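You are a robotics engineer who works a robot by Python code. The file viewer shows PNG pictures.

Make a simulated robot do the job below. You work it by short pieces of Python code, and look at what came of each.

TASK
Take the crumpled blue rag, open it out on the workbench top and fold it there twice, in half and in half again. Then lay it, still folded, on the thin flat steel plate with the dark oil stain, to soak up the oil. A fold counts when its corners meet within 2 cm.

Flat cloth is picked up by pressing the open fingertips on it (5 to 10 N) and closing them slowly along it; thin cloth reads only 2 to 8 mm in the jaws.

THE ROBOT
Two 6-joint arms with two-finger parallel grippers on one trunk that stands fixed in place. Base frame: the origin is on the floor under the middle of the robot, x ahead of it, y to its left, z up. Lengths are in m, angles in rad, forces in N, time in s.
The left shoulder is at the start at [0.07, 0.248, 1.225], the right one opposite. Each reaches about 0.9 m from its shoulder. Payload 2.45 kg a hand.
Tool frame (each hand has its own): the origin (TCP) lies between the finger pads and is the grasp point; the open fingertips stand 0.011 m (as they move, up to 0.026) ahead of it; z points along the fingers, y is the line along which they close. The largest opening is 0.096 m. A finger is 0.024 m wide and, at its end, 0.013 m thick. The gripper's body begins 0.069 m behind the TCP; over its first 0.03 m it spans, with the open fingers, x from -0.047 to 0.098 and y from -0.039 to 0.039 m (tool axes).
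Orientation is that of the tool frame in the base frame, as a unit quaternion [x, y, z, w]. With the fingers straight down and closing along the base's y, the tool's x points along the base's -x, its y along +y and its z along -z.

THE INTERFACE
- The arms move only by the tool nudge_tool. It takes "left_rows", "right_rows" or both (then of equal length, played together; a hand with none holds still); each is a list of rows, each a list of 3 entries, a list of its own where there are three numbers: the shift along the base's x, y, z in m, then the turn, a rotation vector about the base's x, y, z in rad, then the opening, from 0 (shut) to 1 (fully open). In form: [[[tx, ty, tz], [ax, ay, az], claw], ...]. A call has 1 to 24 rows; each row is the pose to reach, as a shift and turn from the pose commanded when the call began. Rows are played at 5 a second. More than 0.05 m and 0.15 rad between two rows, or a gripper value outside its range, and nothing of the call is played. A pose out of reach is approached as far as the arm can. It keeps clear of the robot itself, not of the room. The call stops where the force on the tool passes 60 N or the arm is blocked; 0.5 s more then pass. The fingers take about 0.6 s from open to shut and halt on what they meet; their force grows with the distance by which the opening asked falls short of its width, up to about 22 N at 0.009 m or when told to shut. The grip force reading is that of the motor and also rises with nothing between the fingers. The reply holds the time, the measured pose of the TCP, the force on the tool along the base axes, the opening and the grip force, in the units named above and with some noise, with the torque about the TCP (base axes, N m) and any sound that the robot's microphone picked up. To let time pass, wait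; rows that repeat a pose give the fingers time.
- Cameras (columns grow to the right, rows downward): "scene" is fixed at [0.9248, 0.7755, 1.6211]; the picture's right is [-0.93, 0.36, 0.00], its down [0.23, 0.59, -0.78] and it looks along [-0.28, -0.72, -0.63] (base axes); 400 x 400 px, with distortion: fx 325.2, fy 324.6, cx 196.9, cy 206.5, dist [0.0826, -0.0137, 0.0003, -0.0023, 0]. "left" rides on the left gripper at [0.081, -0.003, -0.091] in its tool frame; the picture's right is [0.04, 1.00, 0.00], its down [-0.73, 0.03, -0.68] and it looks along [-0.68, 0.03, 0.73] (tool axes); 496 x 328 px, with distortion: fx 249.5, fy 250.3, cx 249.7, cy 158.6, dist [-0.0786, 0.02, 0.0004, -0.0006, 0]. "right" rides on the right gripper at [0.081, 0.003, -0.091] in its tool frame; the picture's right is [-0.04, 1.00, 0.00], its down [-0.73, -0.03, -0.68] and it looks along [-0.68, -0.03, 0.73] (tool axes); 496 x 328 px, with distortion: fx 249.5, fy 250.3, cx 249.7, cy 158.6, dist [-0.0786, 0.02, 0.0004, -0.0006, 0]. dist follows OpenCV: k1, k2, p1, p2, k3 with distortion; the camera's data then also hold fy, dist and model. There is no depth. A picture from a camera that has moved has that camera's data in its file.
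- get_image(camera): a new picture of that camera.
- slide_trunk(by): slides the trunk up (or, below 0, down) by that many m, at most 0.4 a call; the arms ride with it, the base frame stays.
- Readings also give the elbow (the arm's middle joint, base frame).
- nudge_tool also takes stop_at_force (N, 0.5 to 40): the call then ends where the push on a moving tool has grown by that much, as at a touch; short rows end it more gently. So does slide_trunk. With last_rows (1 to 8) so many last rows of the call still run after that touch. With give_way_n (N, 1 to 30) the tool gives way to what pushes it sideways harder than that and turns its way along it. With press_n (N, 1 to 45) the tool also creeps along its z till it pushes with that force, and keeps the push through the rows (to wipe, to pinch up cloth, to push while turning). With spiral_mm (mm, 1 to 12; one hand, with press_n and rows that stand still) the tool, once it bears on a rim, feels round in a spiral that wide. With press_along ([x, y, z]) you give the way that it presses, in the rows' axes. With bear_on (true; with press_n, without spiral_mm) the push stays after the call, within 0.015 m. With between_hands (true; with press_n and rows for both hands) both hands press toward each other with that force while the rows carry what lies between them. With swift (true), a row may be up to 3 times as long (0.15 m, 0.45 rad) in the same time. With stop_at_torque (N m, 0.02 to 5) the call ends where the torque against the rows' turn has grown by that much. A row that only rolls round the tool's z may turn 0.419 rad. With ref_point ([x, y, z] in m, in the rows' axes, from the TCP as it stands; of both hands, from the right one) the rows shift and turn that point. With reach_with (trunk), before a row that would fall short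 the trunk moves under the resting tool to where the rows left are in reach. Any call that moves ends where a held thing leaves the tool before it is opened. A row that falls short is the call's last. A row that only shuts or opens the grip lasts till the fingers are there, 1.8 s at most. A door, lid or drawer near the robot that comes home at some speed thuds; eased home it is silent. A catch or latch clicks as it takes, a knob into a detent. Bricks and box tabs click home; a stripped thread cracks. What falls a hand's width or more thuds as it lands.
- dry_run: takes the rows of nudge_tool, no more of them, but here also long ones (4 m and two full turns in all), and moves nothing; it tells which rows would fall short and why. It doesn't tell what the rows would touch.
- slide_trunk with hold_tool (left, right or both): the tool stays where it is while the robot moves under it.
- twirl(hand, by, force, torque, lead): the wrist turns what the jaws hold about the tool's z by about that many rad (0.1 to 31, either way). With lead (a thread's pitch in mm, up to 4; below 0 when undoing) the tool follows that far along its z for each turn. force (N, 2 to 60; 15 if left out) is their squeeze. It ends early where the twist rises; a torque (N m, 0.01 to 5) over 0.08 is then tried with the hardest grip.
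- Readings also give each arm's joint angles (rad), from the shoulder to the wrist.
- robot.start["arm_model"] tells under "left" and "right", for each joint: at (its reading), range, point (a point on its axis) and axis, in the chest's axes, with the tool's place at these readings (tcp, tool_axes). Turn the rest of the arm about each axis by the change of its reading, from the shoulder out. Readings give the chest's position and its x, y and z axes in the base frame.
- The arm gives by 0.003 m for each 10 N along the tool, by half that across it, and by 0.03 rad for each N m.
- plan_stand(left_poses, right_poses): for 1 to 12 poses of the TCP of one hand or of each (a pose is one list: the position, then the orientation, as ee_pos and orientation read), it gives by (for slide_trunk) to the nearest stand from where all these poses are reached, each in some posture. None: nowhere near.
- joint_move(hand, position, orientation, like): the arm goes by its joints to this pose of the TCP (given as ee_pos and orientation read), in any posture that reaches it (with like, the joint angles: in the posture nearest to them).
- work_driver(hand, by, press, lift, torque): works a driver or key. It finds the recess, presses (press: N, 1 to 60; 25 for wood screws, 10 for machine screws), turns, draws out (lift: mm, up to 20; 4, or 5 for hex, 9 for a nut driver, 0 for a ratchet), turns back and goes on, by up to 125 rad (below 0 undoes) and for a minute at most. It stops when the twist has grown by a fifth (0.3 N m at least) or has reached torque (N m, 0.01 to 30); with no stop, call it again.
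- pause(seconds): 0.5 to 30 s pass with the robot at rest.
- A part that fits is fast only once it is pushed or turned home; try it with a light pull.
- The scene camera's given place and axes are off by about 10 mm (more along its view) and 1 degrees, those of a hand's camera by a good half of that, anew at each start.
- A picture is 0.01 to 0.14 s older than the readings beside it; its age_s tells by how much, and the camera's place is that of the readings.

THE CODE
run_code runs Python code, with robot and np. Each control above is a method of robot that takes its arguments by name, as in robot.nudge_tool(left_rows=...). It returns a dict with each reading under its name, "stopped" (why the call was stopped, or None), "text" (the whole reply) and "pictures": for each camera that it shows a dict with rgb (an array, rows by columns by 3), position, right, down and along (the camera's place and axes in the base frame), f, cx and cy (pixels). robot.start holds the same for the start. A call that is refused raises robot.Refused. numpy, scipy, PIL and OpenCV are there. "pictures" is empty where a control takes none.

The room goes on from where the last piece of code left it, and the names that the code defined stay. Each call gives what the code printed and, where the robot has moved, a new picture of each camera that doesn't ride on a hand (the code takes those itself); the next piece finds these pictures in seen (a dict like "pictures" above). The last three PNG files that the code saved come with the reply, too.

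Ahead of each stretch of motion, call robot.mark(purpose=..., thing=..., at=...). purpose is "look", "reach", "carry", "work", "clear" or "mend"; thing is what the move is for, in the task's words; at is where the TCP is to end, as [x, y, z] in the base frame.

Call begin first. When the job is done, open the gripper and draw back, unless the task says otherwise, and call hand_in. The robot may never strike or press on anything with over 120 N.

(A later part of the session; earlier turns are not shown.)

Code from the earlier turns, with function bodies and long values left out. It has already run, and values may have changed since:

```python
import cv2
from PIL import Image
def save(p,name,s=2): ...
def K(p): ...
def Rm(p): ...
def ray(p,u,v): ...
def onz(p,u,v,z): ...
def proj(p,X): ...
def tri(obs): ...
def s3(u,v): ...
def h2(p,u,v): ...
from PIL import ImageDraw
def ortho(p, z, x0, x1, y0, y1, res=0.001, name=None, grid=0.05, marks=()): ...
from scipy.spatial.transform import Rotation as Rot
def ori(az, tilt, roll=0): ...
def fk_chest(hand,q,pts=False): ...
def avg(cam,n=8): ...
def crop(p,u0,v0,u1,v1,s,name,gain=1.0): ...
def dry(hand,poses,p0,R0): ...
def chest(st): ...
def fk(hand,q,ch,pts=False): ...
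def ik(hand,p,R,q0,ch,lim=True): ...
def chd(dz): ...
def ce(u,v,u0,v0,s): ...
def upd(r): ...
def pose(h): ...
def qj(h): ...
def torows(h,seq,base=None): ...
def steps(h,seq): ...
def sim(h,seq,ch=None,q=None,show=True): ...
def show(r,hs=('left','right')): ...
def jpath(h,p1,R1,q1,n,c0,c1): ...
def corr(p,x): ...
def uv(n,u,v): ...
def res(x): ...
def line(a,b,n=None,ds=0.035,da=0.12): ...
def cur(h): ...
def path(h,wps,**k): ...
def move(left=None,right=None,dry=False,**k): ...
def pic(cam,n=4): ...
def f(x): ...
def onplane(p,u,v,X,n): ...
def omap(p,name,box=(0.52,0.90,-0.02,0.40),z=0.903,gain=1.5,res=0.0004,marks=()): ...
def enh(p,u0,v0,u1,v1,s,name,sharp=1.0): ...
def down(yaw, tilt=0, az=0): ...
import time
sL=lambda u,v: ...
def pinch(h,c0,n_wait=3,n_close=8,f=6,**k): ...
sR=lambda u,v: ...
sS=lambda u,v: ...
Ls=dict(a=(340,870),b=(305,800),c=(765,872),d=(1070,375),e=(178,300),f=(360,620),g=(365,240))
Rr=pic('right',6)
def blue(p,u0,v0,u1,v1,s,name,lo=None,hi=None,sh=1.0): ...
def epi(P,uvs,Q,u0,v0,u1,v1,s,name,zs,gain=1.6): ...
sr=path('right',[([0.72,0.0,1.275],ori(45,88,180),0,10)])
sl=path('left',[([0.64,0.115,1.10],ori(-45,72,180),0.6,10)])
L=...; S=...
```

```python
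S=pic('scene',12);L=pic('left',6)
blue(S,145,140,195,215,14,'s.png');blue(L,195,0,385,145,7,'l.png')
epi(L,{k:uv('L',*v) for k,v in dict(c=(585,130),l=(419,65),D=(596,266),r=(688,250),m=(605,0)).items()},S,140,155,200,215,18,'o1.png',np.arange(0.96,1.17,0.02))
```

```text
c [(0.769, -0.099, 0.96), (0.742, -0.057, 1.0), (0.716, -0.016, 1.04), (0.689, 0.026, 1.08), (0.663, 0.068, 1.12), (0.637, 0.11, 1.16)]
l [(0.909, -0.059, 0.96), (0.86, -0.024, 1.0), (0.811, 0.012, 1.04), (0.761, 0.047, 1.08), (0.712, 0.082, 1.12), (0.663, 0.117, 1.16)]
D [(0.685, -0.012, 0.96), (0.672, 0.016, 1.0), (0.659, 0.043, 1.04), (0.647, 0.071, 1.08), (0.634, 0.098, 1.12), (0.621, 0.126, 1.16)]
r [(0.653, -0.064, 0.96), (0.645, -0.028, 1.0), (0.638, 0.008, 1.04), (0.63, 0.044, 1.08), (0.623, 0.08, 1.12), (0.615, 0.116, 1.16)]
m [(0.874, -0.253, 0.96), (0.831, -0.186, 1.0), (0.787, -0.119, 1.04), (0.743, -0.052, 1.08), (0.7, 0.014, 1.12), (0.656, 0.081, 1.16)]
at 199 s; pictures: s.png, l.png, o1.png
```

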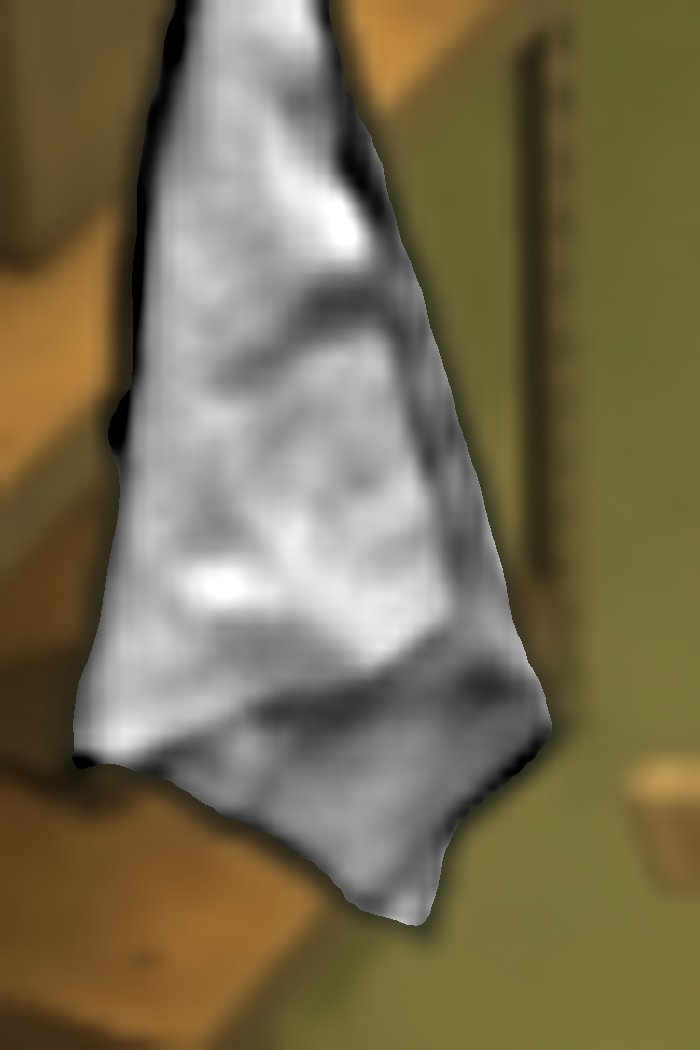

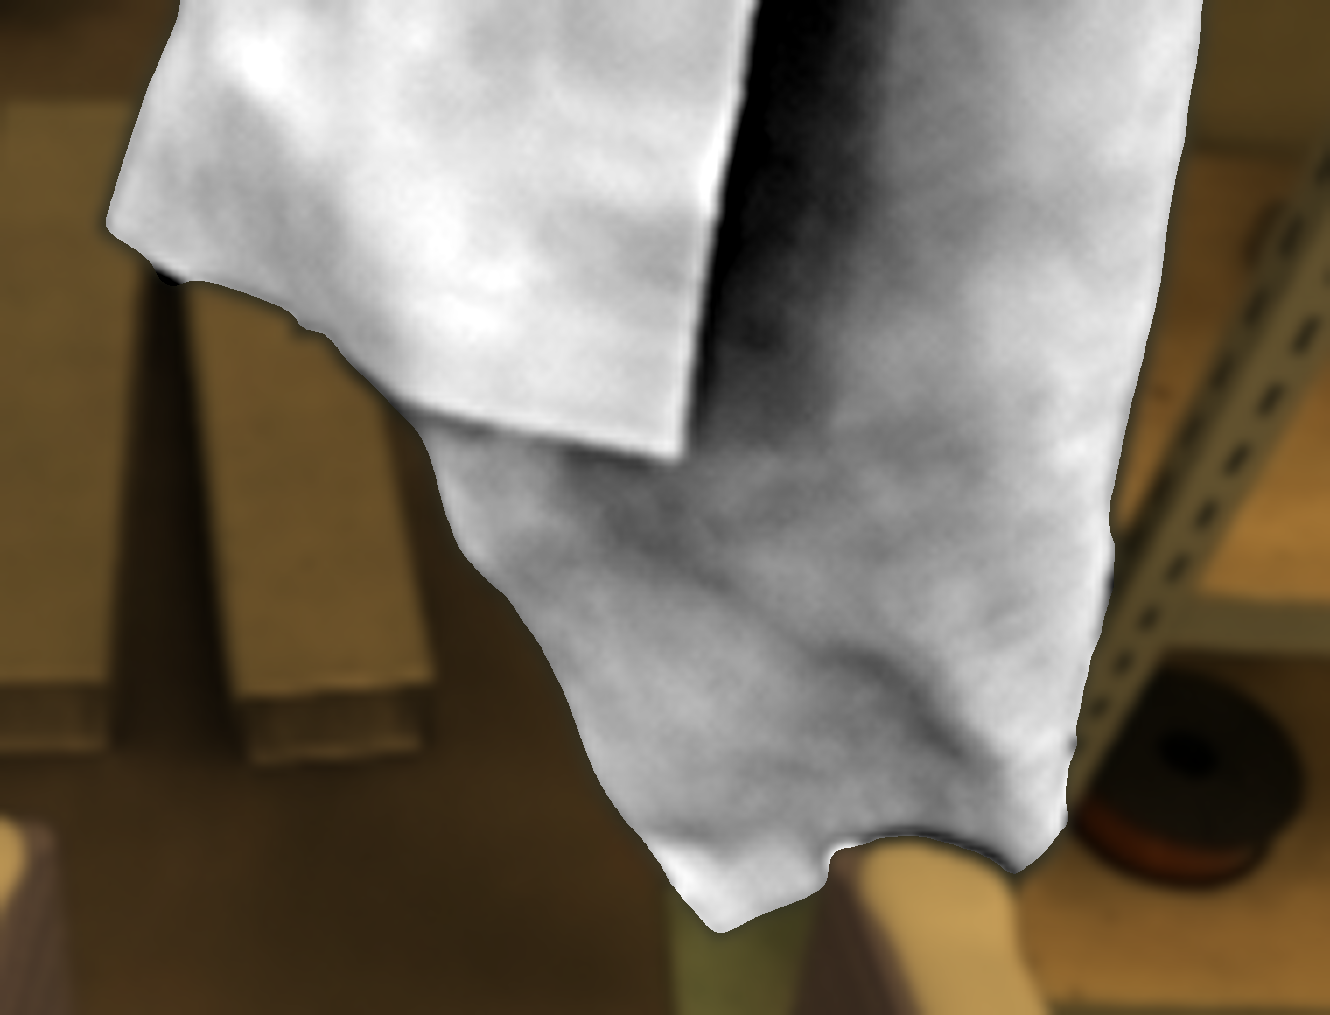

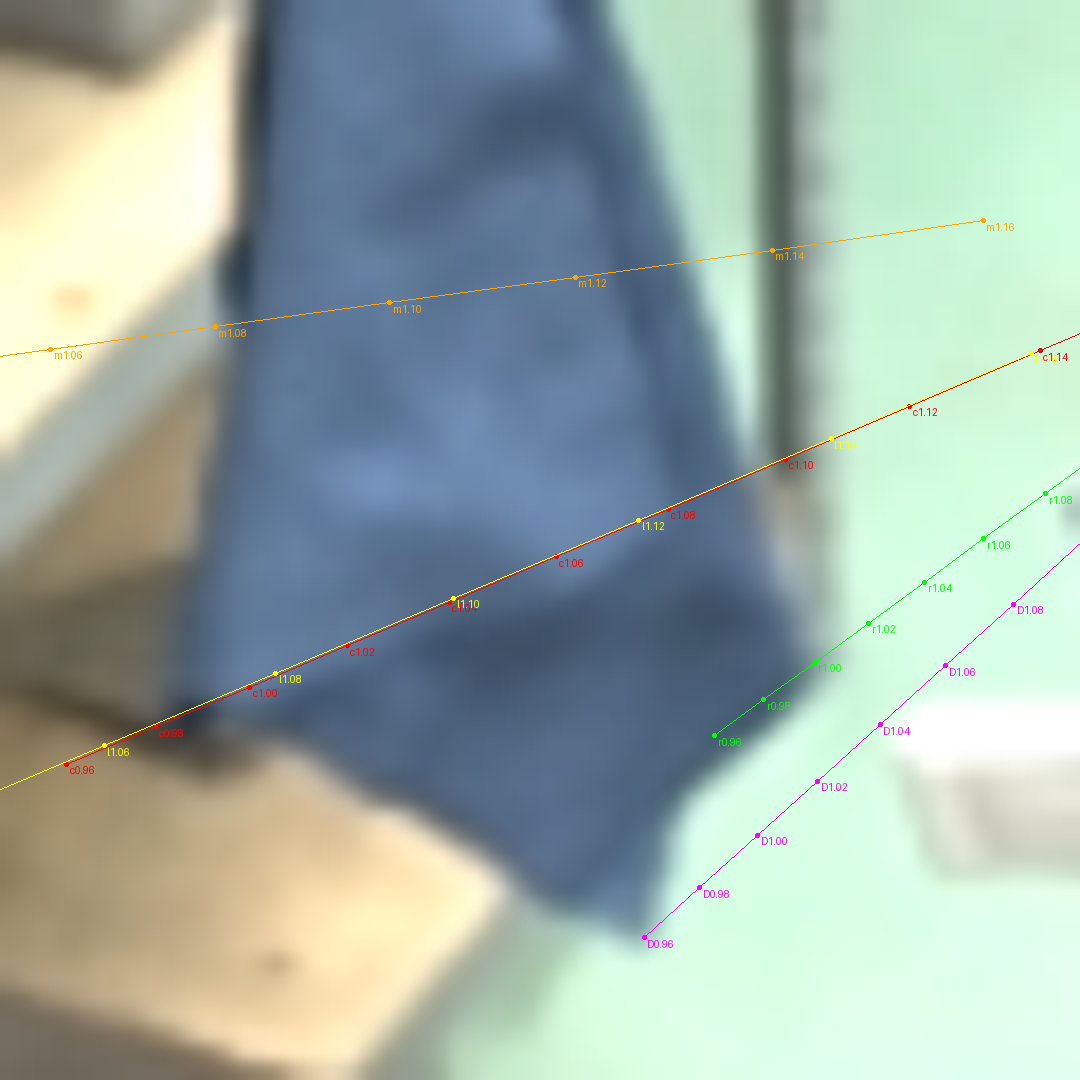

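```python
sr=path('right',[([0.77,-0.005,1.277],ori(35,88,180),0,6)])
Rg=ori(-33,76,180);zg=Rg.as_matrix()[:,2]
pg=np.array([0.754,0.030,1.093])
sl=path('left',[(pg-0.055*zg,Rg,0.42,6)])
sim('right',sr[-1:]);sim('left',sl[-1:]+[(pg,Rg,0)])
if move(left=sl+line(sl[-1],(pg,Rg,0.4),3),right=sr,dry=True):
    move(left=sl,right=sr);time.sleep(3)
    S=pic('scene',3);L=pic('left',2);save(L,'l.png');enh(S,115,140,195,220,11,'s.png',0.6)
```

```text
[ 0.77  -0.005  1.277] [ 2.25 -0.3   1.51  2.67 -0.94  0.47] 
[0.709 0.059 1.106] [ 2.06 -0.22  1.72  2.69 -1.07  0.24] 
[0.754 0.03  1.093] [ 1.97 -0.26  1.49  2.7  -0.93  0.29] 
9 [(np.float64(0.0183), 0.0375), (np.float64(0.0086), 0.029)] every row is in reach
stopped None t 201.4
left [0.7095, 0.0583, 1.1062] F [0.1, 0.2, -0.2] gap 0.0405 0.2 q [2.072, -0.232, 0.0, 1.742, 2.698, -1.08, 0.234]
right [0.7726, -0.0038, 1.2758] F [0.1, 0.2, -0.3] gap 0.0021 22.2 q [2.257, -0.302, 0.0, 1.522, 2.677, -0.955, 0.478]
chest [0.0054, 0.0003, 1.2937] []
at 205 s; pictures: scene, l.png, s.png
```

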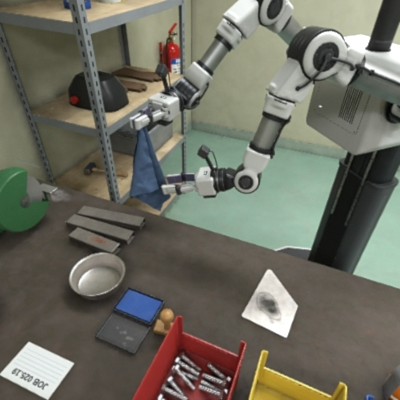

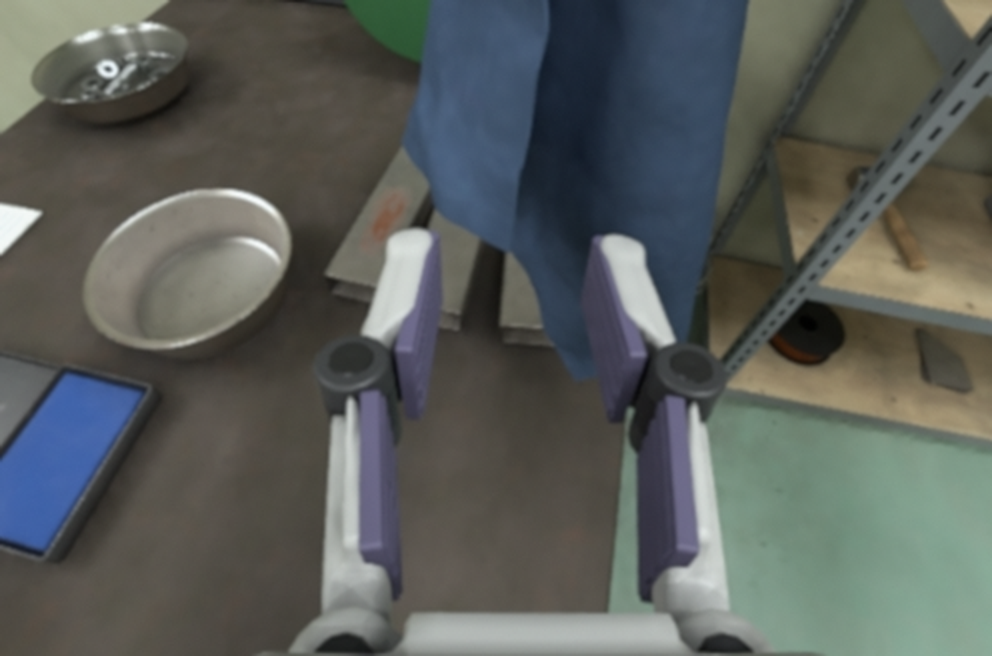

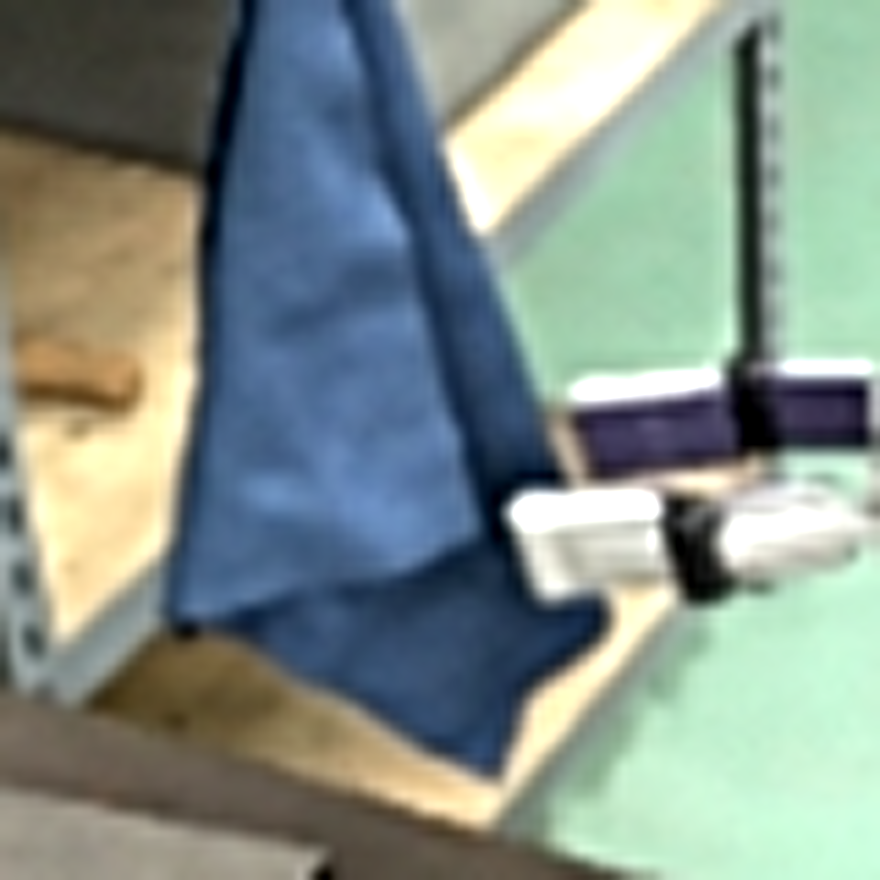

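```python
X,e=tri([h2(L,512,251),(S,*ce(483,540,115,140,11))]);print(X,e)
X2,e=tri([h2(L,404,145),(S,*ce(172,615,115,140,11))]);print(X2,e)
yg=Rg.as_matrix()[:,1];print(yg)
pg=X+0.004*zg+[0,0,0.013]+0.004*np.array([0.545,0.839,0]);print(pg)
sl=path('left',[(pg,Rg,0.42,5),(pg,Rg,0,3),(pg,Rg,0,1)])
if np.linalg.norm(X-[0.747,0.027,1.08])<0.015 and move(left=sl,dry=True):
    move(left=sl)
    S=pic('scene',1);L=pic('left',1);save(L,'l.png');enh(S,115,140,195,220,11,'s.png',0.6)
```

```text
[0.7472 0.0294 1.0782] [0.0022, 0.0022]
[0.8276 0.0303 1.0729] [0.001, 0.001]
[-0.5446 -0.8387  0.    ]
[0.7526 0.0307 1.0902]
9 [(np.float64(0.0107), 0.001)] every row is in reach
stopped None t 217.4
left [0.754, 0.0311, 1.0903] F [0.3, 0.6, 0.6] gap 0.0035 20.7 q [1.977, -0.26, 0.0, 1.524, 2.714, -0.956, 0.276]
chest [0.0054, 0.0002, 1.2937] []
at 218 s; pictures: scene, l.png, s.png
```

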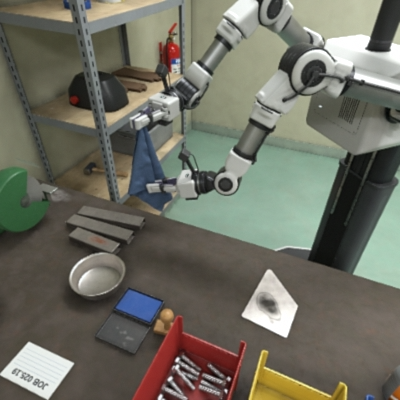

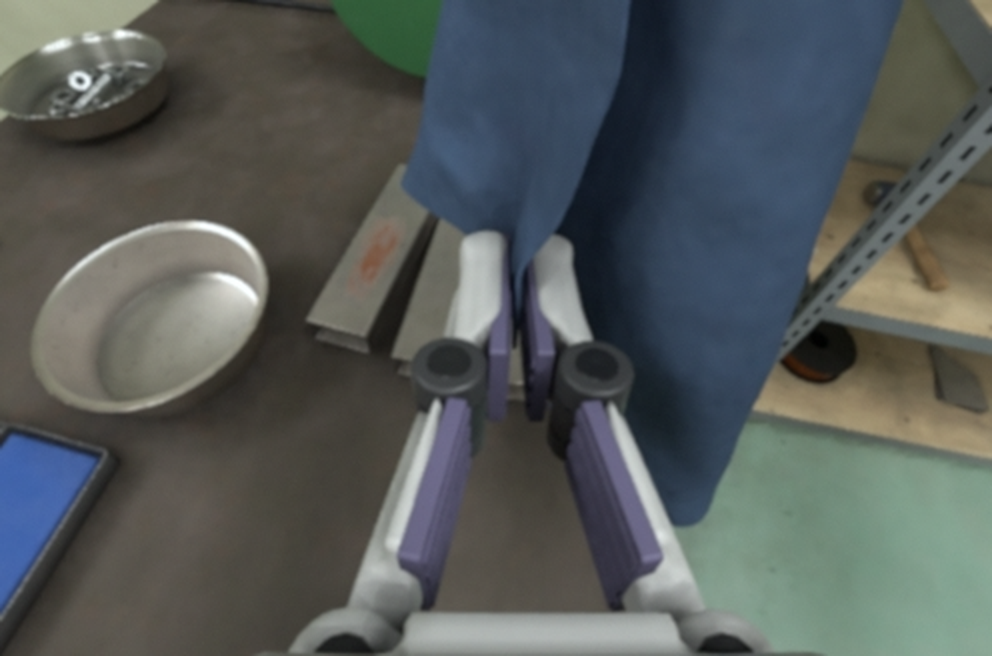

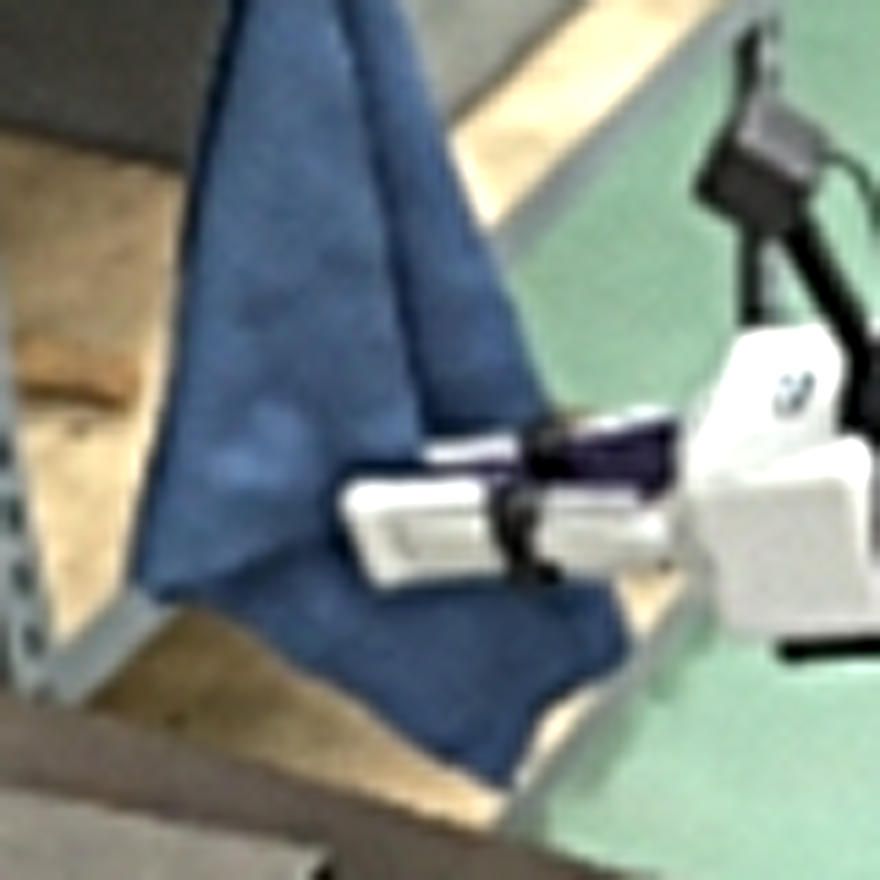

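```python
pR0,RR0=pose('right');pL0,RL0=pose('left')
n=16;sr=[];sl=[]
RLe=down(95,20,-85);rvL=(RLe*RL0.inv()).as_rotvec();RRe=ori(90,85,180);rvR=(RRe*RR0.inv()).as_rotvec()
gL0=pL0+RL0.as_matrix()[:,2]*0.008;v0=gL0-pR0;print(v0,np.linalg.norm(v0))
v1=0.18*np.array([np.cos(np.radians(95)),np.sin(np.radians(95)),0]);u0=v0/np.linalg.norm(v0);u1=v1/0.18
ax=np.cross(u0,u1);an=np.arccos(u0@u1);ax/=np.linalg.norm(ax)
for i in range(1,n+1):
    s=i/n
    pR=pR0+(np.array([0.64,0.07,1.20])-pR0)*np.array([s,s,s*s]);RR=Rot.from_rotvec(rvR*s)*RR0
    v=Rot.from_rotvec(ax*an*s).apply(u0)*(0.175+0.005*s)
    RL=Rot.from_rotvec(rvL*s)*RL0
    sr.append((pR,RR,0));sl.append((pR+v-RL.as_matrix()[:,2]*0.008,RL,0))
sim('right',sr[::4]+sr[-1:]);sim('left',sl[::4]+sl[-1:]);move(left=sl,right=sr,dry=True)
```

```text
[-0.0119  0.0308 -0.1873] 0.190207101842377
[0.764 0.001 1.275] [ 2.24 -0.29  1.51  2.59 -0.97  0.51] 
[0.731 0.019 1.268] [ 2.23 -0.25  1.51  2.32 -1.1   0.61] 
[0.698 0.038 1.252] [ 2.19 -0.23  1.47  2.08 -1.23  0.67] 
[0.665 0.056 1.226] [ 2.11 -0.22  1.39  1.88 -1.35  0.71] 
[0.64 0.07 1.2 ] [ 2.04 -0.23  1.3   1.74 -1.44  0.73] 
[0.746 0.049 1.108] [ 2.04 -0.21  1.55  2.56 -0.9   0.32] 
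[0.71  0.124 1.127] [ 2.18  0.01  1.63  1.95 -0.72  0.48] 
[0.677 0.187 1.155] [ 2.3   0.15  1.59  1.15 -0.65  0.94] 
[0.646 0.232 1.186] [ 2.38  0.19  1.49  0.53 -0.82  1.31] 
[0.624 0.252 1.208] [ 2.41  0.17  1.42  0.27 -1.    1.4 ] 
16 [(np.float64(0.0264), 0.0819), (np.float64(0.0132), 0.0599)] every row is in reach
at 223 s; pictures: scene
```

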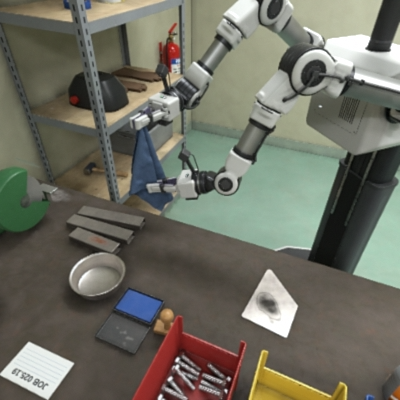

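```python
robot.mark(purpose='work',thing='open out the blue rag between both hands',at=[0.624,0.252,1.208])
move(left=sl,right=sr);time.sleep(2)
S=pic('scene',1);enh(S,150,120,280,280,6,'s.png',0.4);L=pic('left',1);save(L,'l.png');Rr=pic('right',1);save(Rr,'r.png')
```

```text
stopped None t 227.5
left [0.6235, 0.253, 1.2074] F [-0.6, 0.1, -1.0] gap 0.0032 23.6 q [2.426, 0.169, 0.0, 1.449, 0.267, -0.993, 1.396]
right [0.6395, 0.0694, 1.2012] F [-0.2, -0.5, 0.2] gap 0.0015 21.9 q [2.058, -0.234, 0.0, 1.347, 1.752, -1.449, 0.698]
chest [0.0052, 0.0012, 1.2937] []
at 232 s; pictures: scene, s.png, l.png, r.png
```

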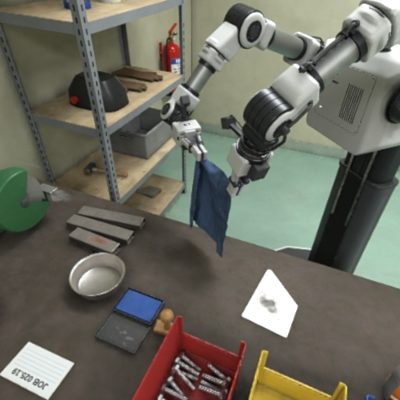

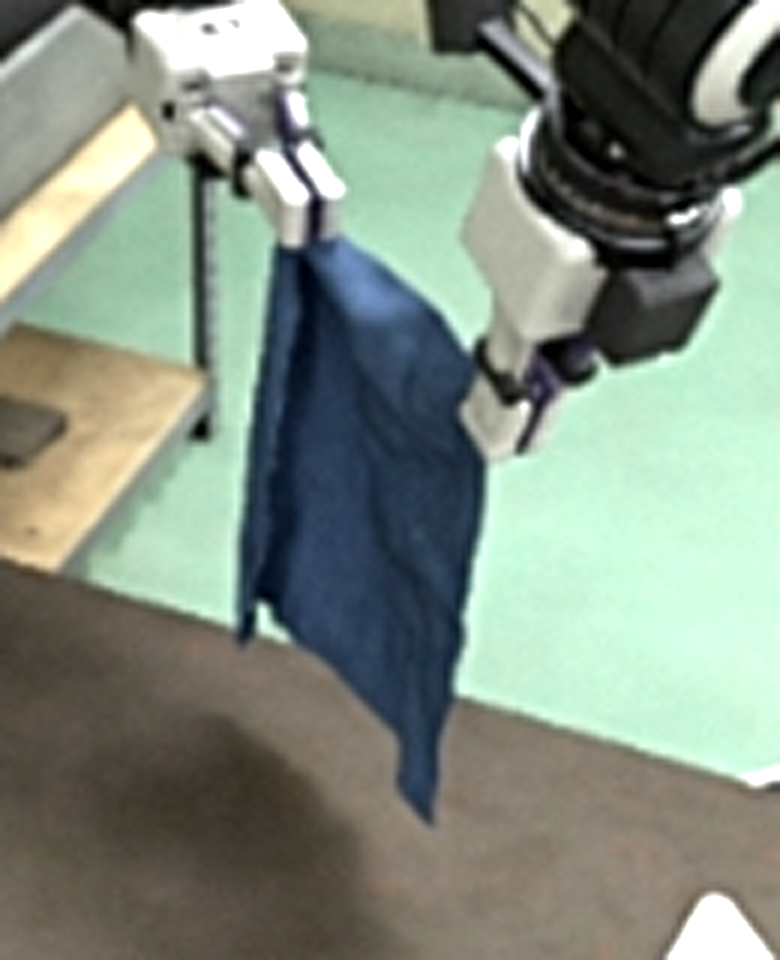

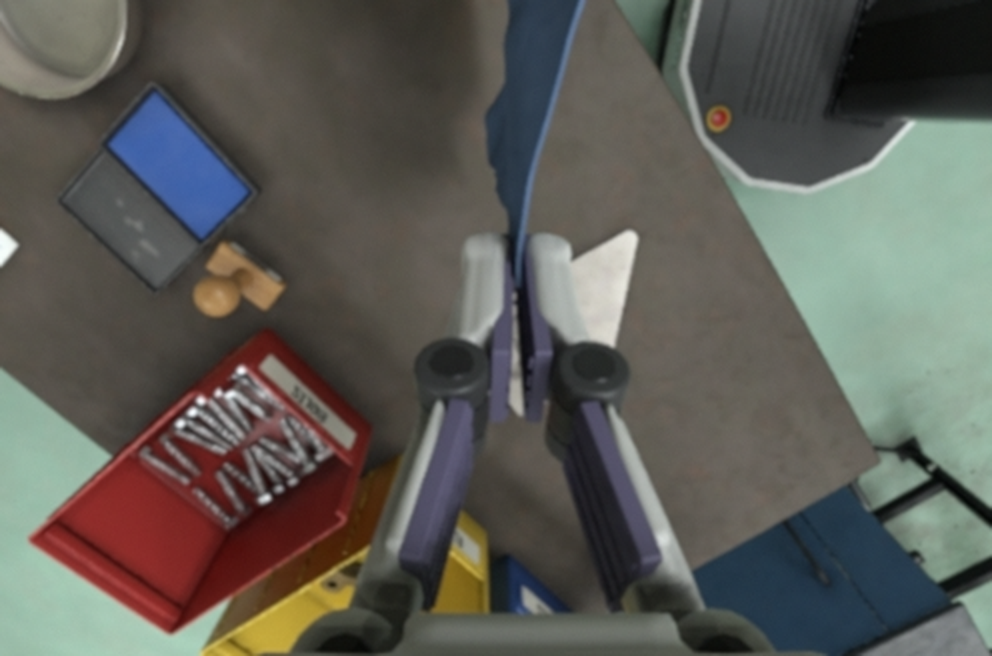

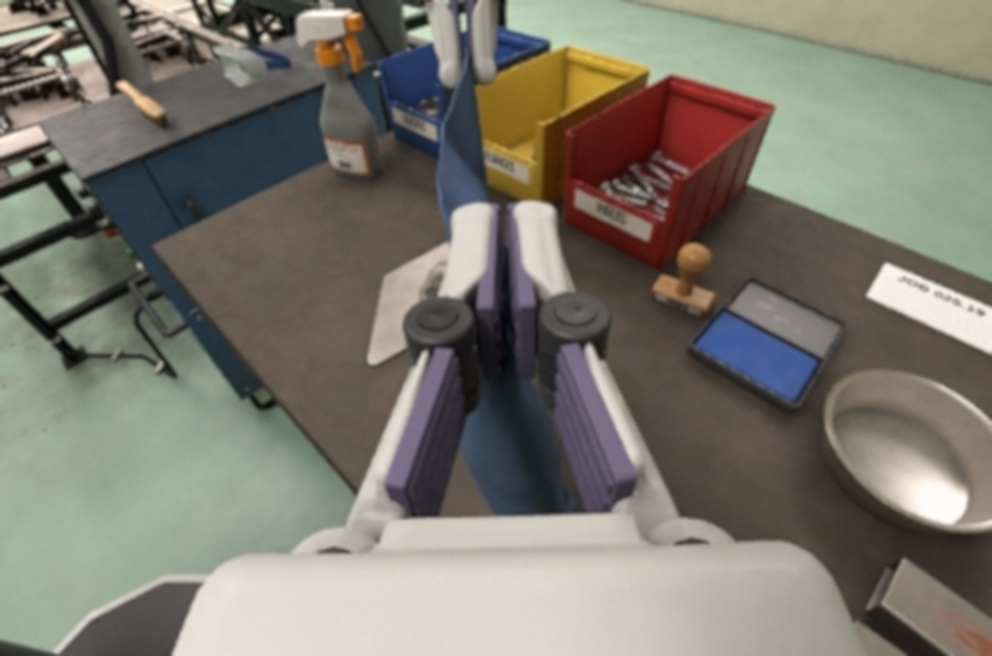

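```python
p,R=pose('left')
r=move(left=path('left',[(p+0.035*u1,R,0,7)]),stop_at_force=2.0);show(r,('right',))
time.sleep(1)
S=pic('scene',2);enh(S,150,120,280,280,6,'s.png',0.4);Rr=pic('right',1);save(Rr,'r.png')
print(np.linalg.norm(pose('left')[0]-pose('right')[0]))
```

```text
stopped stopped in row 5 (left hand): the force on the tool changed by as much as was asked; the commanded pose now lies on the row's line, as far along as the tool got t 237.2
left [0.6218, 0.2677, 1.2078] F [0.0, -0.1, 0.2] gap 0.0009 19.6 q [2.428, 0.201, 0.0, 1.445, 0.237, -1.0, 1.395]
chest [0.0053, 0.0007, 1.2937] []
stopped stopped in row 5 (left hand): the force on the tool changed by as much as was asked; the commanded pose now lies on the row's line, as far along as the tool got t 237.2
right [0.6395, 0.0691, 1.2011] F [0.5, -0.7, -1.1] gap 0.0015 22.0 q [2.058, -0.234, 0.0, 1.347, 1.752, -1.449, 0.698]
chest [0.0053, 0.0007, 1.2937] []
0.19949972431058646
at 240 s; pictures: scene, s.png, r.png
```

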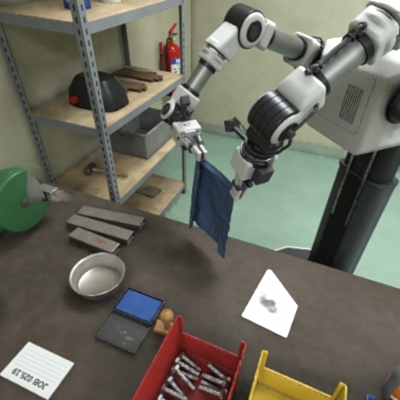

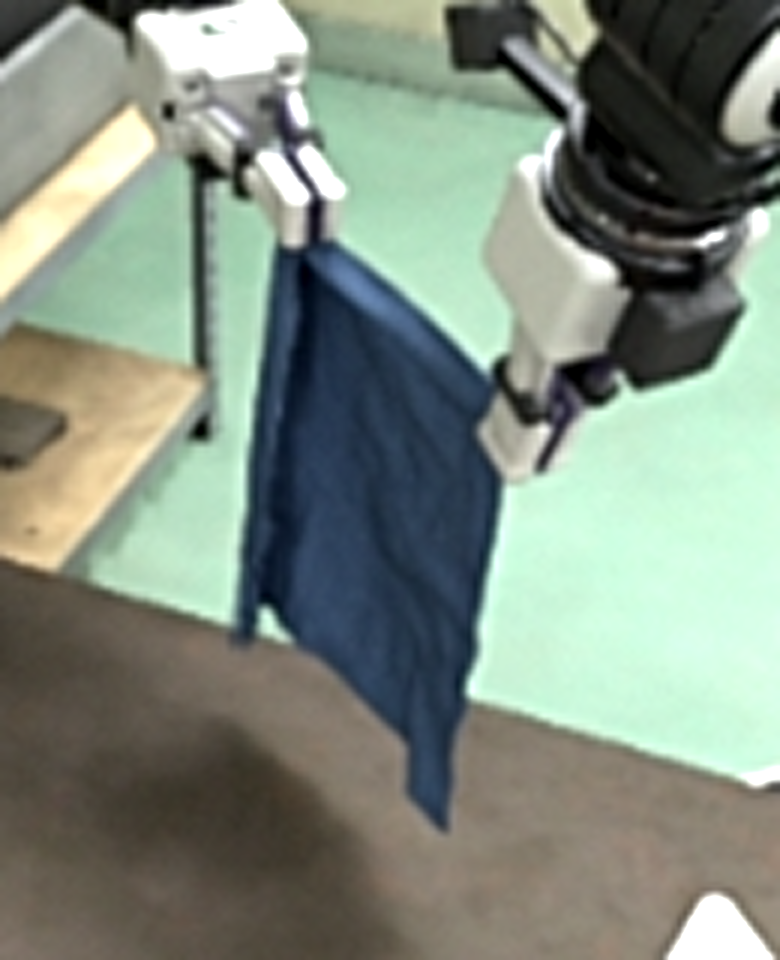

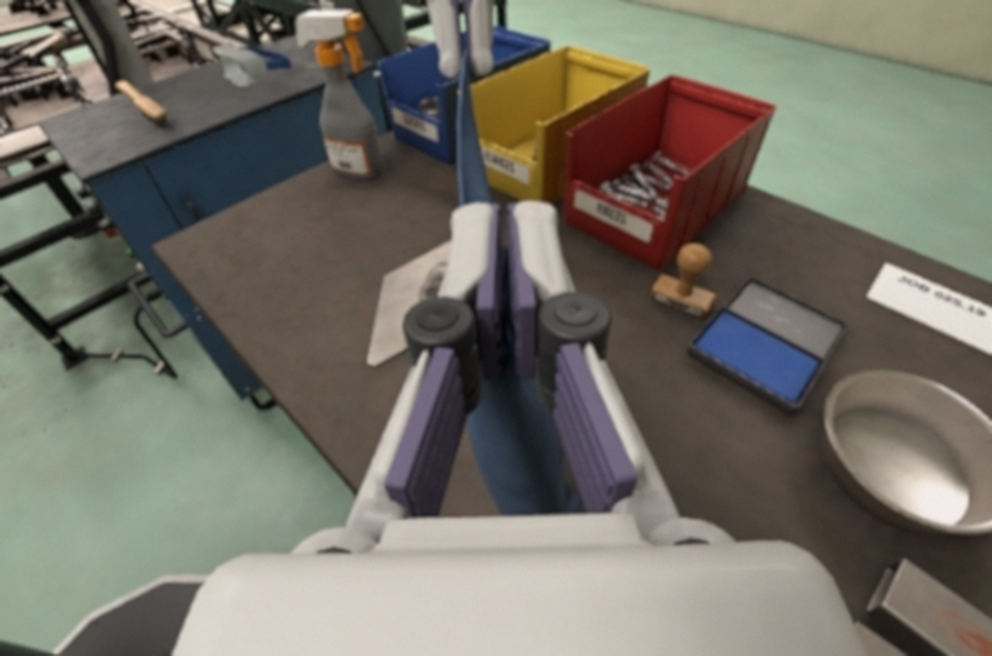

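```python
S=pic('scene',10);Rr=pic('right',4);L=pic('left',2)
blue(S,180,150,245,268,9,'s.png');crop(Rr,215,175,305,262,10,'r.png',2.2);crop(L,220,0,320,150,6,'l.png',1.6)
for n,(u,v) in dict(T=(243,645),crease=(262,600),D=(447,830),kink=(408,740)).items():
    print(n,[tuple(onz(S,*ce(u,v,150,120,6),z).round(3).tolist()) for z in (0.96,0.98,1.0,1.02)])
print(tri([(S,*ce(243,645,150,120,6)),h2(Rr,573,495)]))
```

```text
T [(0.675, 0.098, 0.96), (0.682, 0.118, 0.98), (0.69, 0.138, 1.0), (0.698, 0.159, 1.02)]
crease [(0.653, 0.069, 0.96), (0.662, 0.09, 0.98), (0.67, 0.111, 1.0), (0.678, 0.133, 1.02)]
D [(0.632, 0.247, 0.96), (0.641, 0.263, 0.98), (0.65, 0.279, 1.0), (0.659, 0.294, 1.02)]
kink [(0.625, 0.189, 0.96), (0.634, 0.206, 0.98), (0.643, 0.224, 1.0), (0.652, 0.241, 1.02)]
(array([0.6799, 0.1127, 0.9747]), [0.0005, 0.0005])
at 250 s; pictures: s.png, r.png, l.png
```

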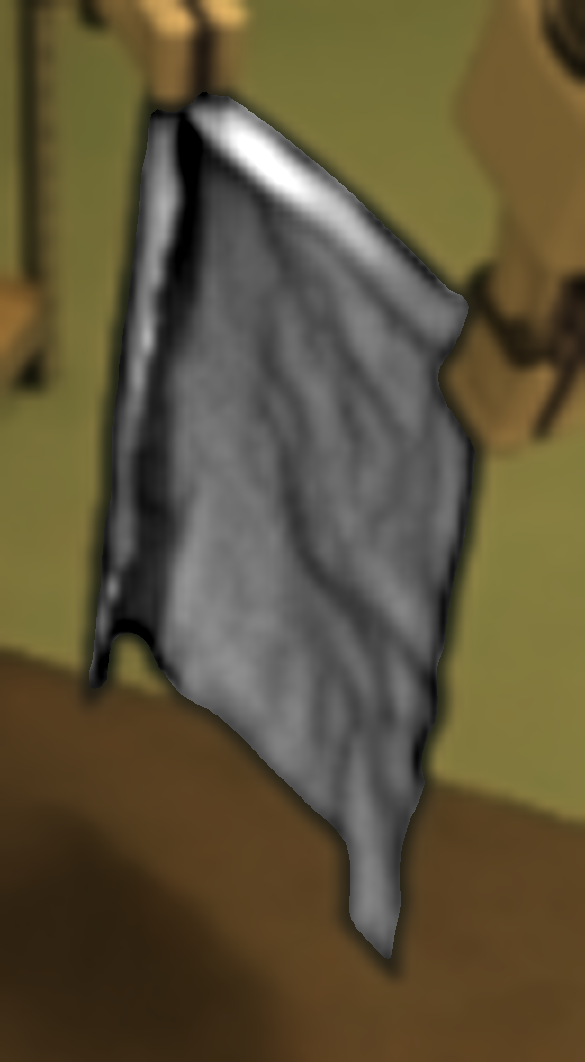

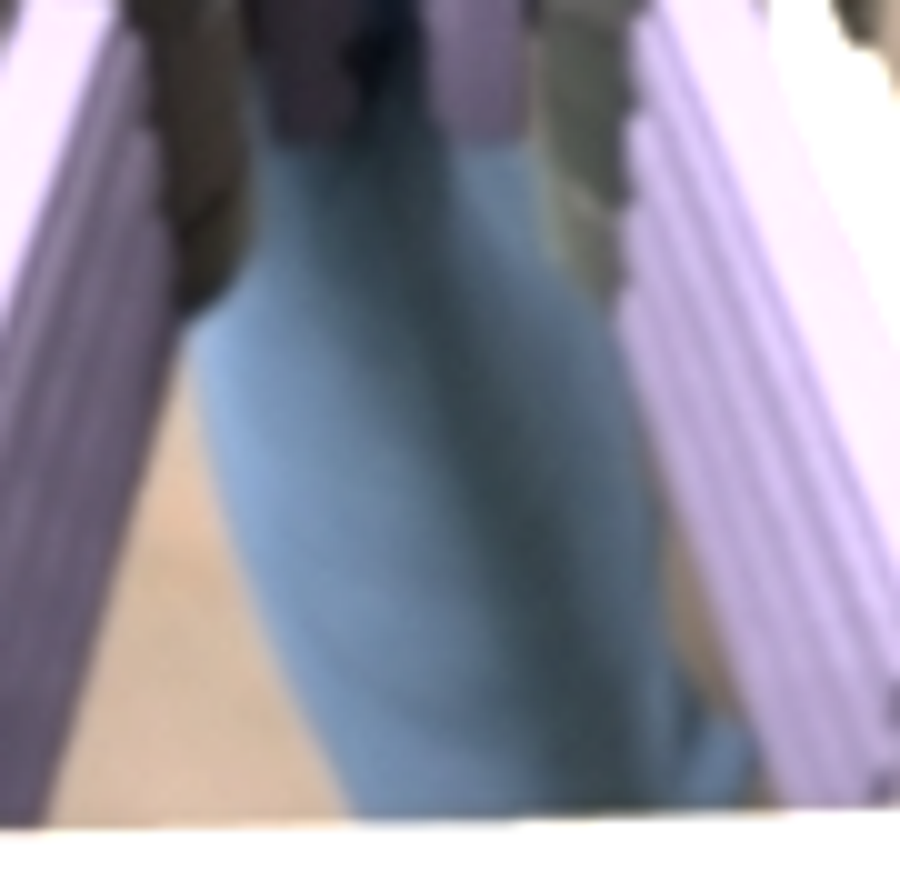

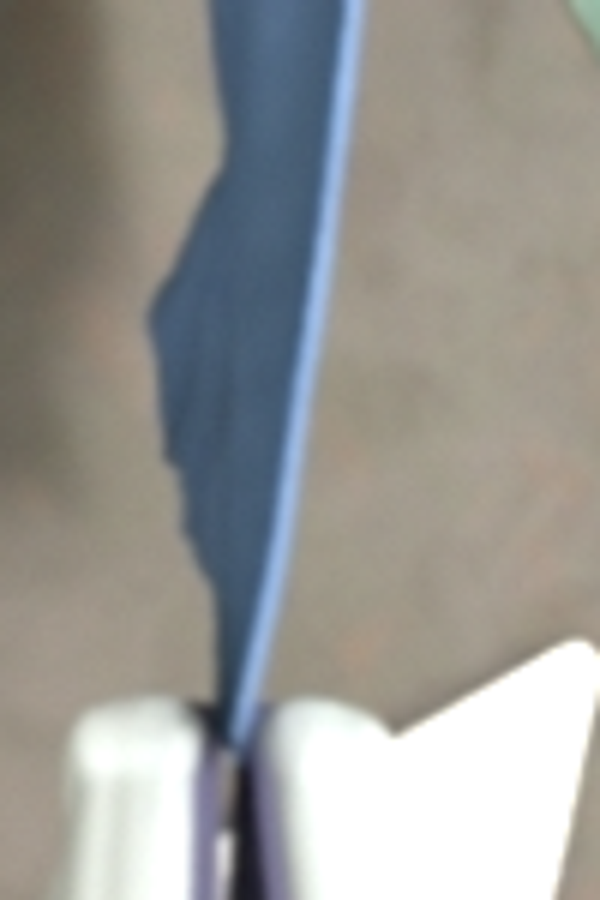

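```python
def interp(a,b,s): return Rot.from_rotvec((b*a.inv()).as_rotvec()*s)*a
pR0,RR0=pose('right');pL0,RL0=pose('left');dv=pL0-pR0;dv*=0.195/np.linalg.norm(dv);print(dv)
def two(wps):
    sr=[];sl=[];a=(pR0,RR0,RL0,dv)
    for p,RR,RL,d,n in wps:
        for i in range(1,n+1):
            s=i/n;q=a[0]+(np.array(p)-a[0])*s
            sr.append((q,interp(a[1],RR,s),0));sl.append((q+a[3]+(d-a[3])*s,interp(a[2],RL,s),0))
        a=(np.array(p),RR,RL,d)
    return sl,sr
def dvec(th,dz=0.006): return np.array([-0.195*np.sin(np.radians(th)),0.195*np.cos(np.radians(th)),dz])
sl,sr=two([([0.74,0.09,1.19],ori(70,85,180),down(97,23,-60),dvec(7),5),([0.81,0.10,1.165],ori(55,85,180),down(97,28,-35),dvec(7),4)])
sim('right',sr[-1:]);sim('left',sl[-1:]);move(left=sl,right=sr,dry=True)
sl,sr=two([([0.74,0.09,1.19],ori(70,85,180),down(97,23,-60),dvec(7),4),([0.81,0.10,1.165],ori(55,85,180),down(97,28,-35),dvec(7),3),([0.80,0.10,1.135],ori(57,85,180),down(97,28,-35),dvec(7),2),([0.62,0.095,0.96],ori(88,72,180),down(97,20,-60),dvec(7),9),([0.595,0.093,0.935],ori(92,68,180),down(97,20,-60),dvec(7),2)])
sim('right',sr[8::3]+sr[-1:]);sim('left',sl[8::3]+sl[-1:]);move(left=sl,right=sr,dry=True)
```

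```text
[-0.0173  0.1941  0.0065]
[0.81  0.1   1.165] [ 1.78 -0.3   0.81  2.16 -0.84  0.8 ] 
[0.786 0.294 1.171] [ 2.08  0.17  0.9   0.34 -0.84  1.34] 
9 [(np.float64(0.0194), 0.0523), (np.float64(0.0206), 0.0677)] every row is in reach
[0.8   0.1   1.135] [ 1.73 -0.29  0.81  2.14 -0.88  0.76] 
[0.74  0.098 1.077] [ 1.72 -0.28  0.96  2.01 -1.03  0.68] 
[0.68  0.097 1.018] [ 1.68 -0.27  1.04  1.84 -1.12  0.62] 
[0.62  0.095 0.96 ] [ 1.61 -0.27  1.07  1.67 -1.15  0.56] 
[0.595 0.093 0.935] [ 1.6  -0.28  1.1   1.6  -1.13  0.54] 
[0.776 0.294 1.141] [ 2.07  0.18  0.99  0.37 -0.75  1.29] 
[0.716 0.292 1.083] [ 2.11  0.21  1.28  0.43 -0.6   1.17] 
[0.656 0.29  1.024] [ 2.1   0.24  1.48  0.5  -0.47  1.04] 
[0.596 0.289 0.966] [ 2.05  0.27  1.63  0.63 -0.37  0.86] 
[0.571 0.287 0.941] [ 2.02  0.28  1.7   0.84 -0.3   0.63] 
20 [(np.float64(0.0279), 0.0698), (np.float64(0.0279), 0.0873)] every row is in reach
at 255 s; pictures: scene
```

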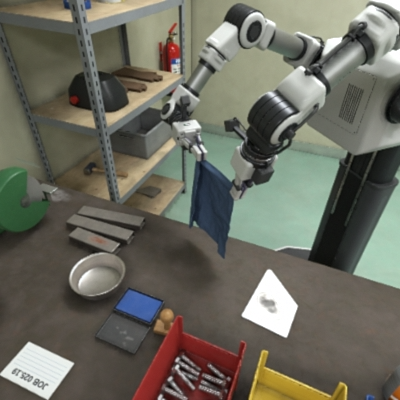

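```python
sl,sr=two([([0.74,0.09,1.195],ori(70,85,180),down(97,23,-60),dvec(7),5),([0.795,0.10,1.18],ori(58,85,180),down(97,28,-35),dvec(7),3),([0.805,0.10,1.16],ori(55,85,180),down(97,28,-35),dvec(7),3)])
robot.mark(purpose='work',thing='open out the blue rag on the workbench top',at=[0.571,0.287,0.938])
move(left=sl,right=sr);time.sleep(1.5)
S=pic('scene',2);enh(S,100,150,230,310,6,'s.png',0.4);Rr=pic('right',1);save(Rr,'r.png')
```

```text
stopped None t 258.8
left [0.7825, 0.2924, 1.1648] F [-0.3, 0.8, -0.1] gap 0.0017 20.9 q [2.112, 0.173, 0.0, 0.981, 0.351, -0.794, 1.321]
right [0.8056, 0.098, 1.1585] F [0.4, 0.1, -0.4] gap 0.0015 21.7 q [1.812, -0.305, 0.0, 0.901, 2.204, -0.874, 0.737]
chest [0.0081, 0.0015, 1.2945] []
at 262 s; pictures: scene, s.png, r.png
```

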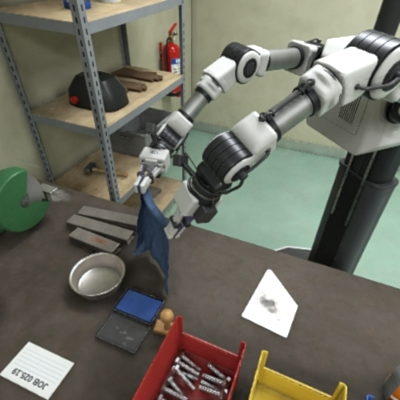

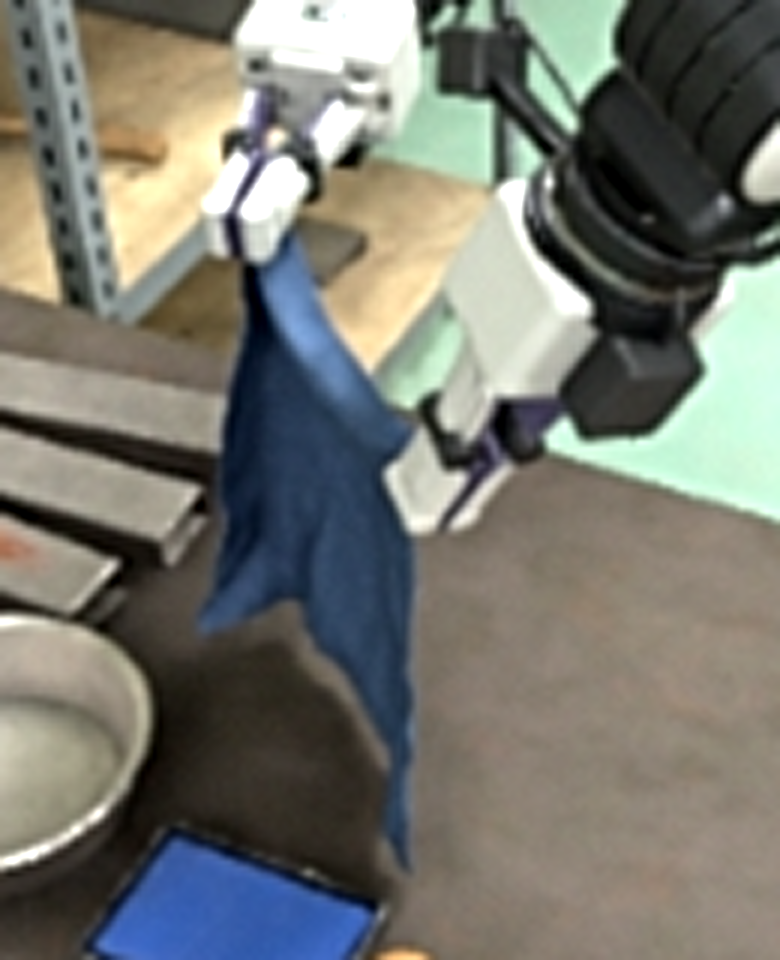

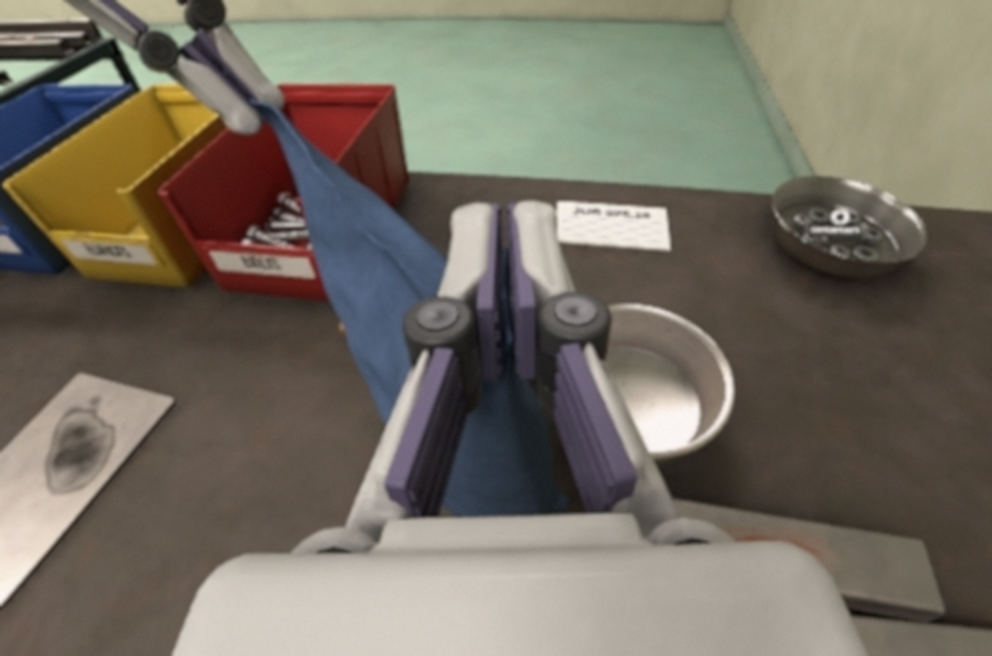

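```python
pR0,RR0=pose('right');pL0,RL0=pose('left');dv=pL0-pR0;dv*=0.195/np.linalg.norm(dv)
sl,sr=two([([0.798,0.10,1.135],ori(56,85,180),down(97,28,-35),dvec(7),2),([0.72,0.097,1.055],ori(68,80,180),down(97,28,-35),dvec(7),5),([0.625,0.095,0.96],ori(86,72,180),down(97,32,-35),dvec(7),6),([0.598,0.093,0.937],ori(90,68,180),down(97,35,-35),dvec(7,0.0),3)])
sim('right',sr[4::3]+sr[-1:]);sim('left',sl[4::3]+sl[-1:])
if move(left=sl,right=sr,dry=True):
    move(left=sl,right=sr)
    S=pic('scene',2);omap(S,'o1.png',(0.50,0.92,-0.02,0.40));Rr=pic('right',1);save(Rr,'r.png');L=pic('left',1);save(L,'l.png')
```

```text
[0.751 0.098 1.087] [ 1.74 -0.29  1.    2.11 -1.01  0.65] 
[0.704 0.097 1.039] [ 1.71 -0.28  1.07  1.99 -1.09  0.6 ] 
[0.657 0.096 0.992] [ 1.66 -0.27  1.1   1.82 -1.13  0.56] 
[0.616 0.094 0.952] [ 1.62 -0.28  1.11  1.69 -1.13  0.53] 
[0.598 0.093 0.937] [ 1.61 -0.28  1.14  1.64 -1.11  0.51] 
[0.727 0.292 1.093] [ 2.14  0.21  1.32  0.49 -0.52  1.11] 
[0.68  0.29  1.045] [ 2.14  0.24  1.54  0.78 -0.34  0.76] 
[0.633 0.289 0.998] [ 2.11  0.28  1.72  1.51 -0.26 -0.04] 
[0.592 0.288 0.956] [ 2.04  0.33  1.84  2.09 -0.36 -0.69] 
[0.574 0.287 0.937] [ 1.99  0.35  1.88  2.23 -0.45 -0.87] 
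16 [(np.float64(0.0224), 0.0175), (np.float64(0.0224), 0.0573)] every row is in reach
stopped None t 270.4
left [0.5726, 0.286, 0.9386] F [0.1, -0.8, 0.5] gap 0.0017 23.1 q [2.004, 0.353, 0.0, 1.902, 2.26, -0.456, -0.899]
right [0.5973, 0.0965, 0.9366] F [0.5, 0.9, -0.3] gap 0.0015 21.8 q [1.618, -0.288, 0.0, 1.152, 1.656, -1.117, 0.497]
chest [0.0053, 0.0017, 1.2948] []
at 276 s; pictures: scene, o1.png, r.png, l.png
```

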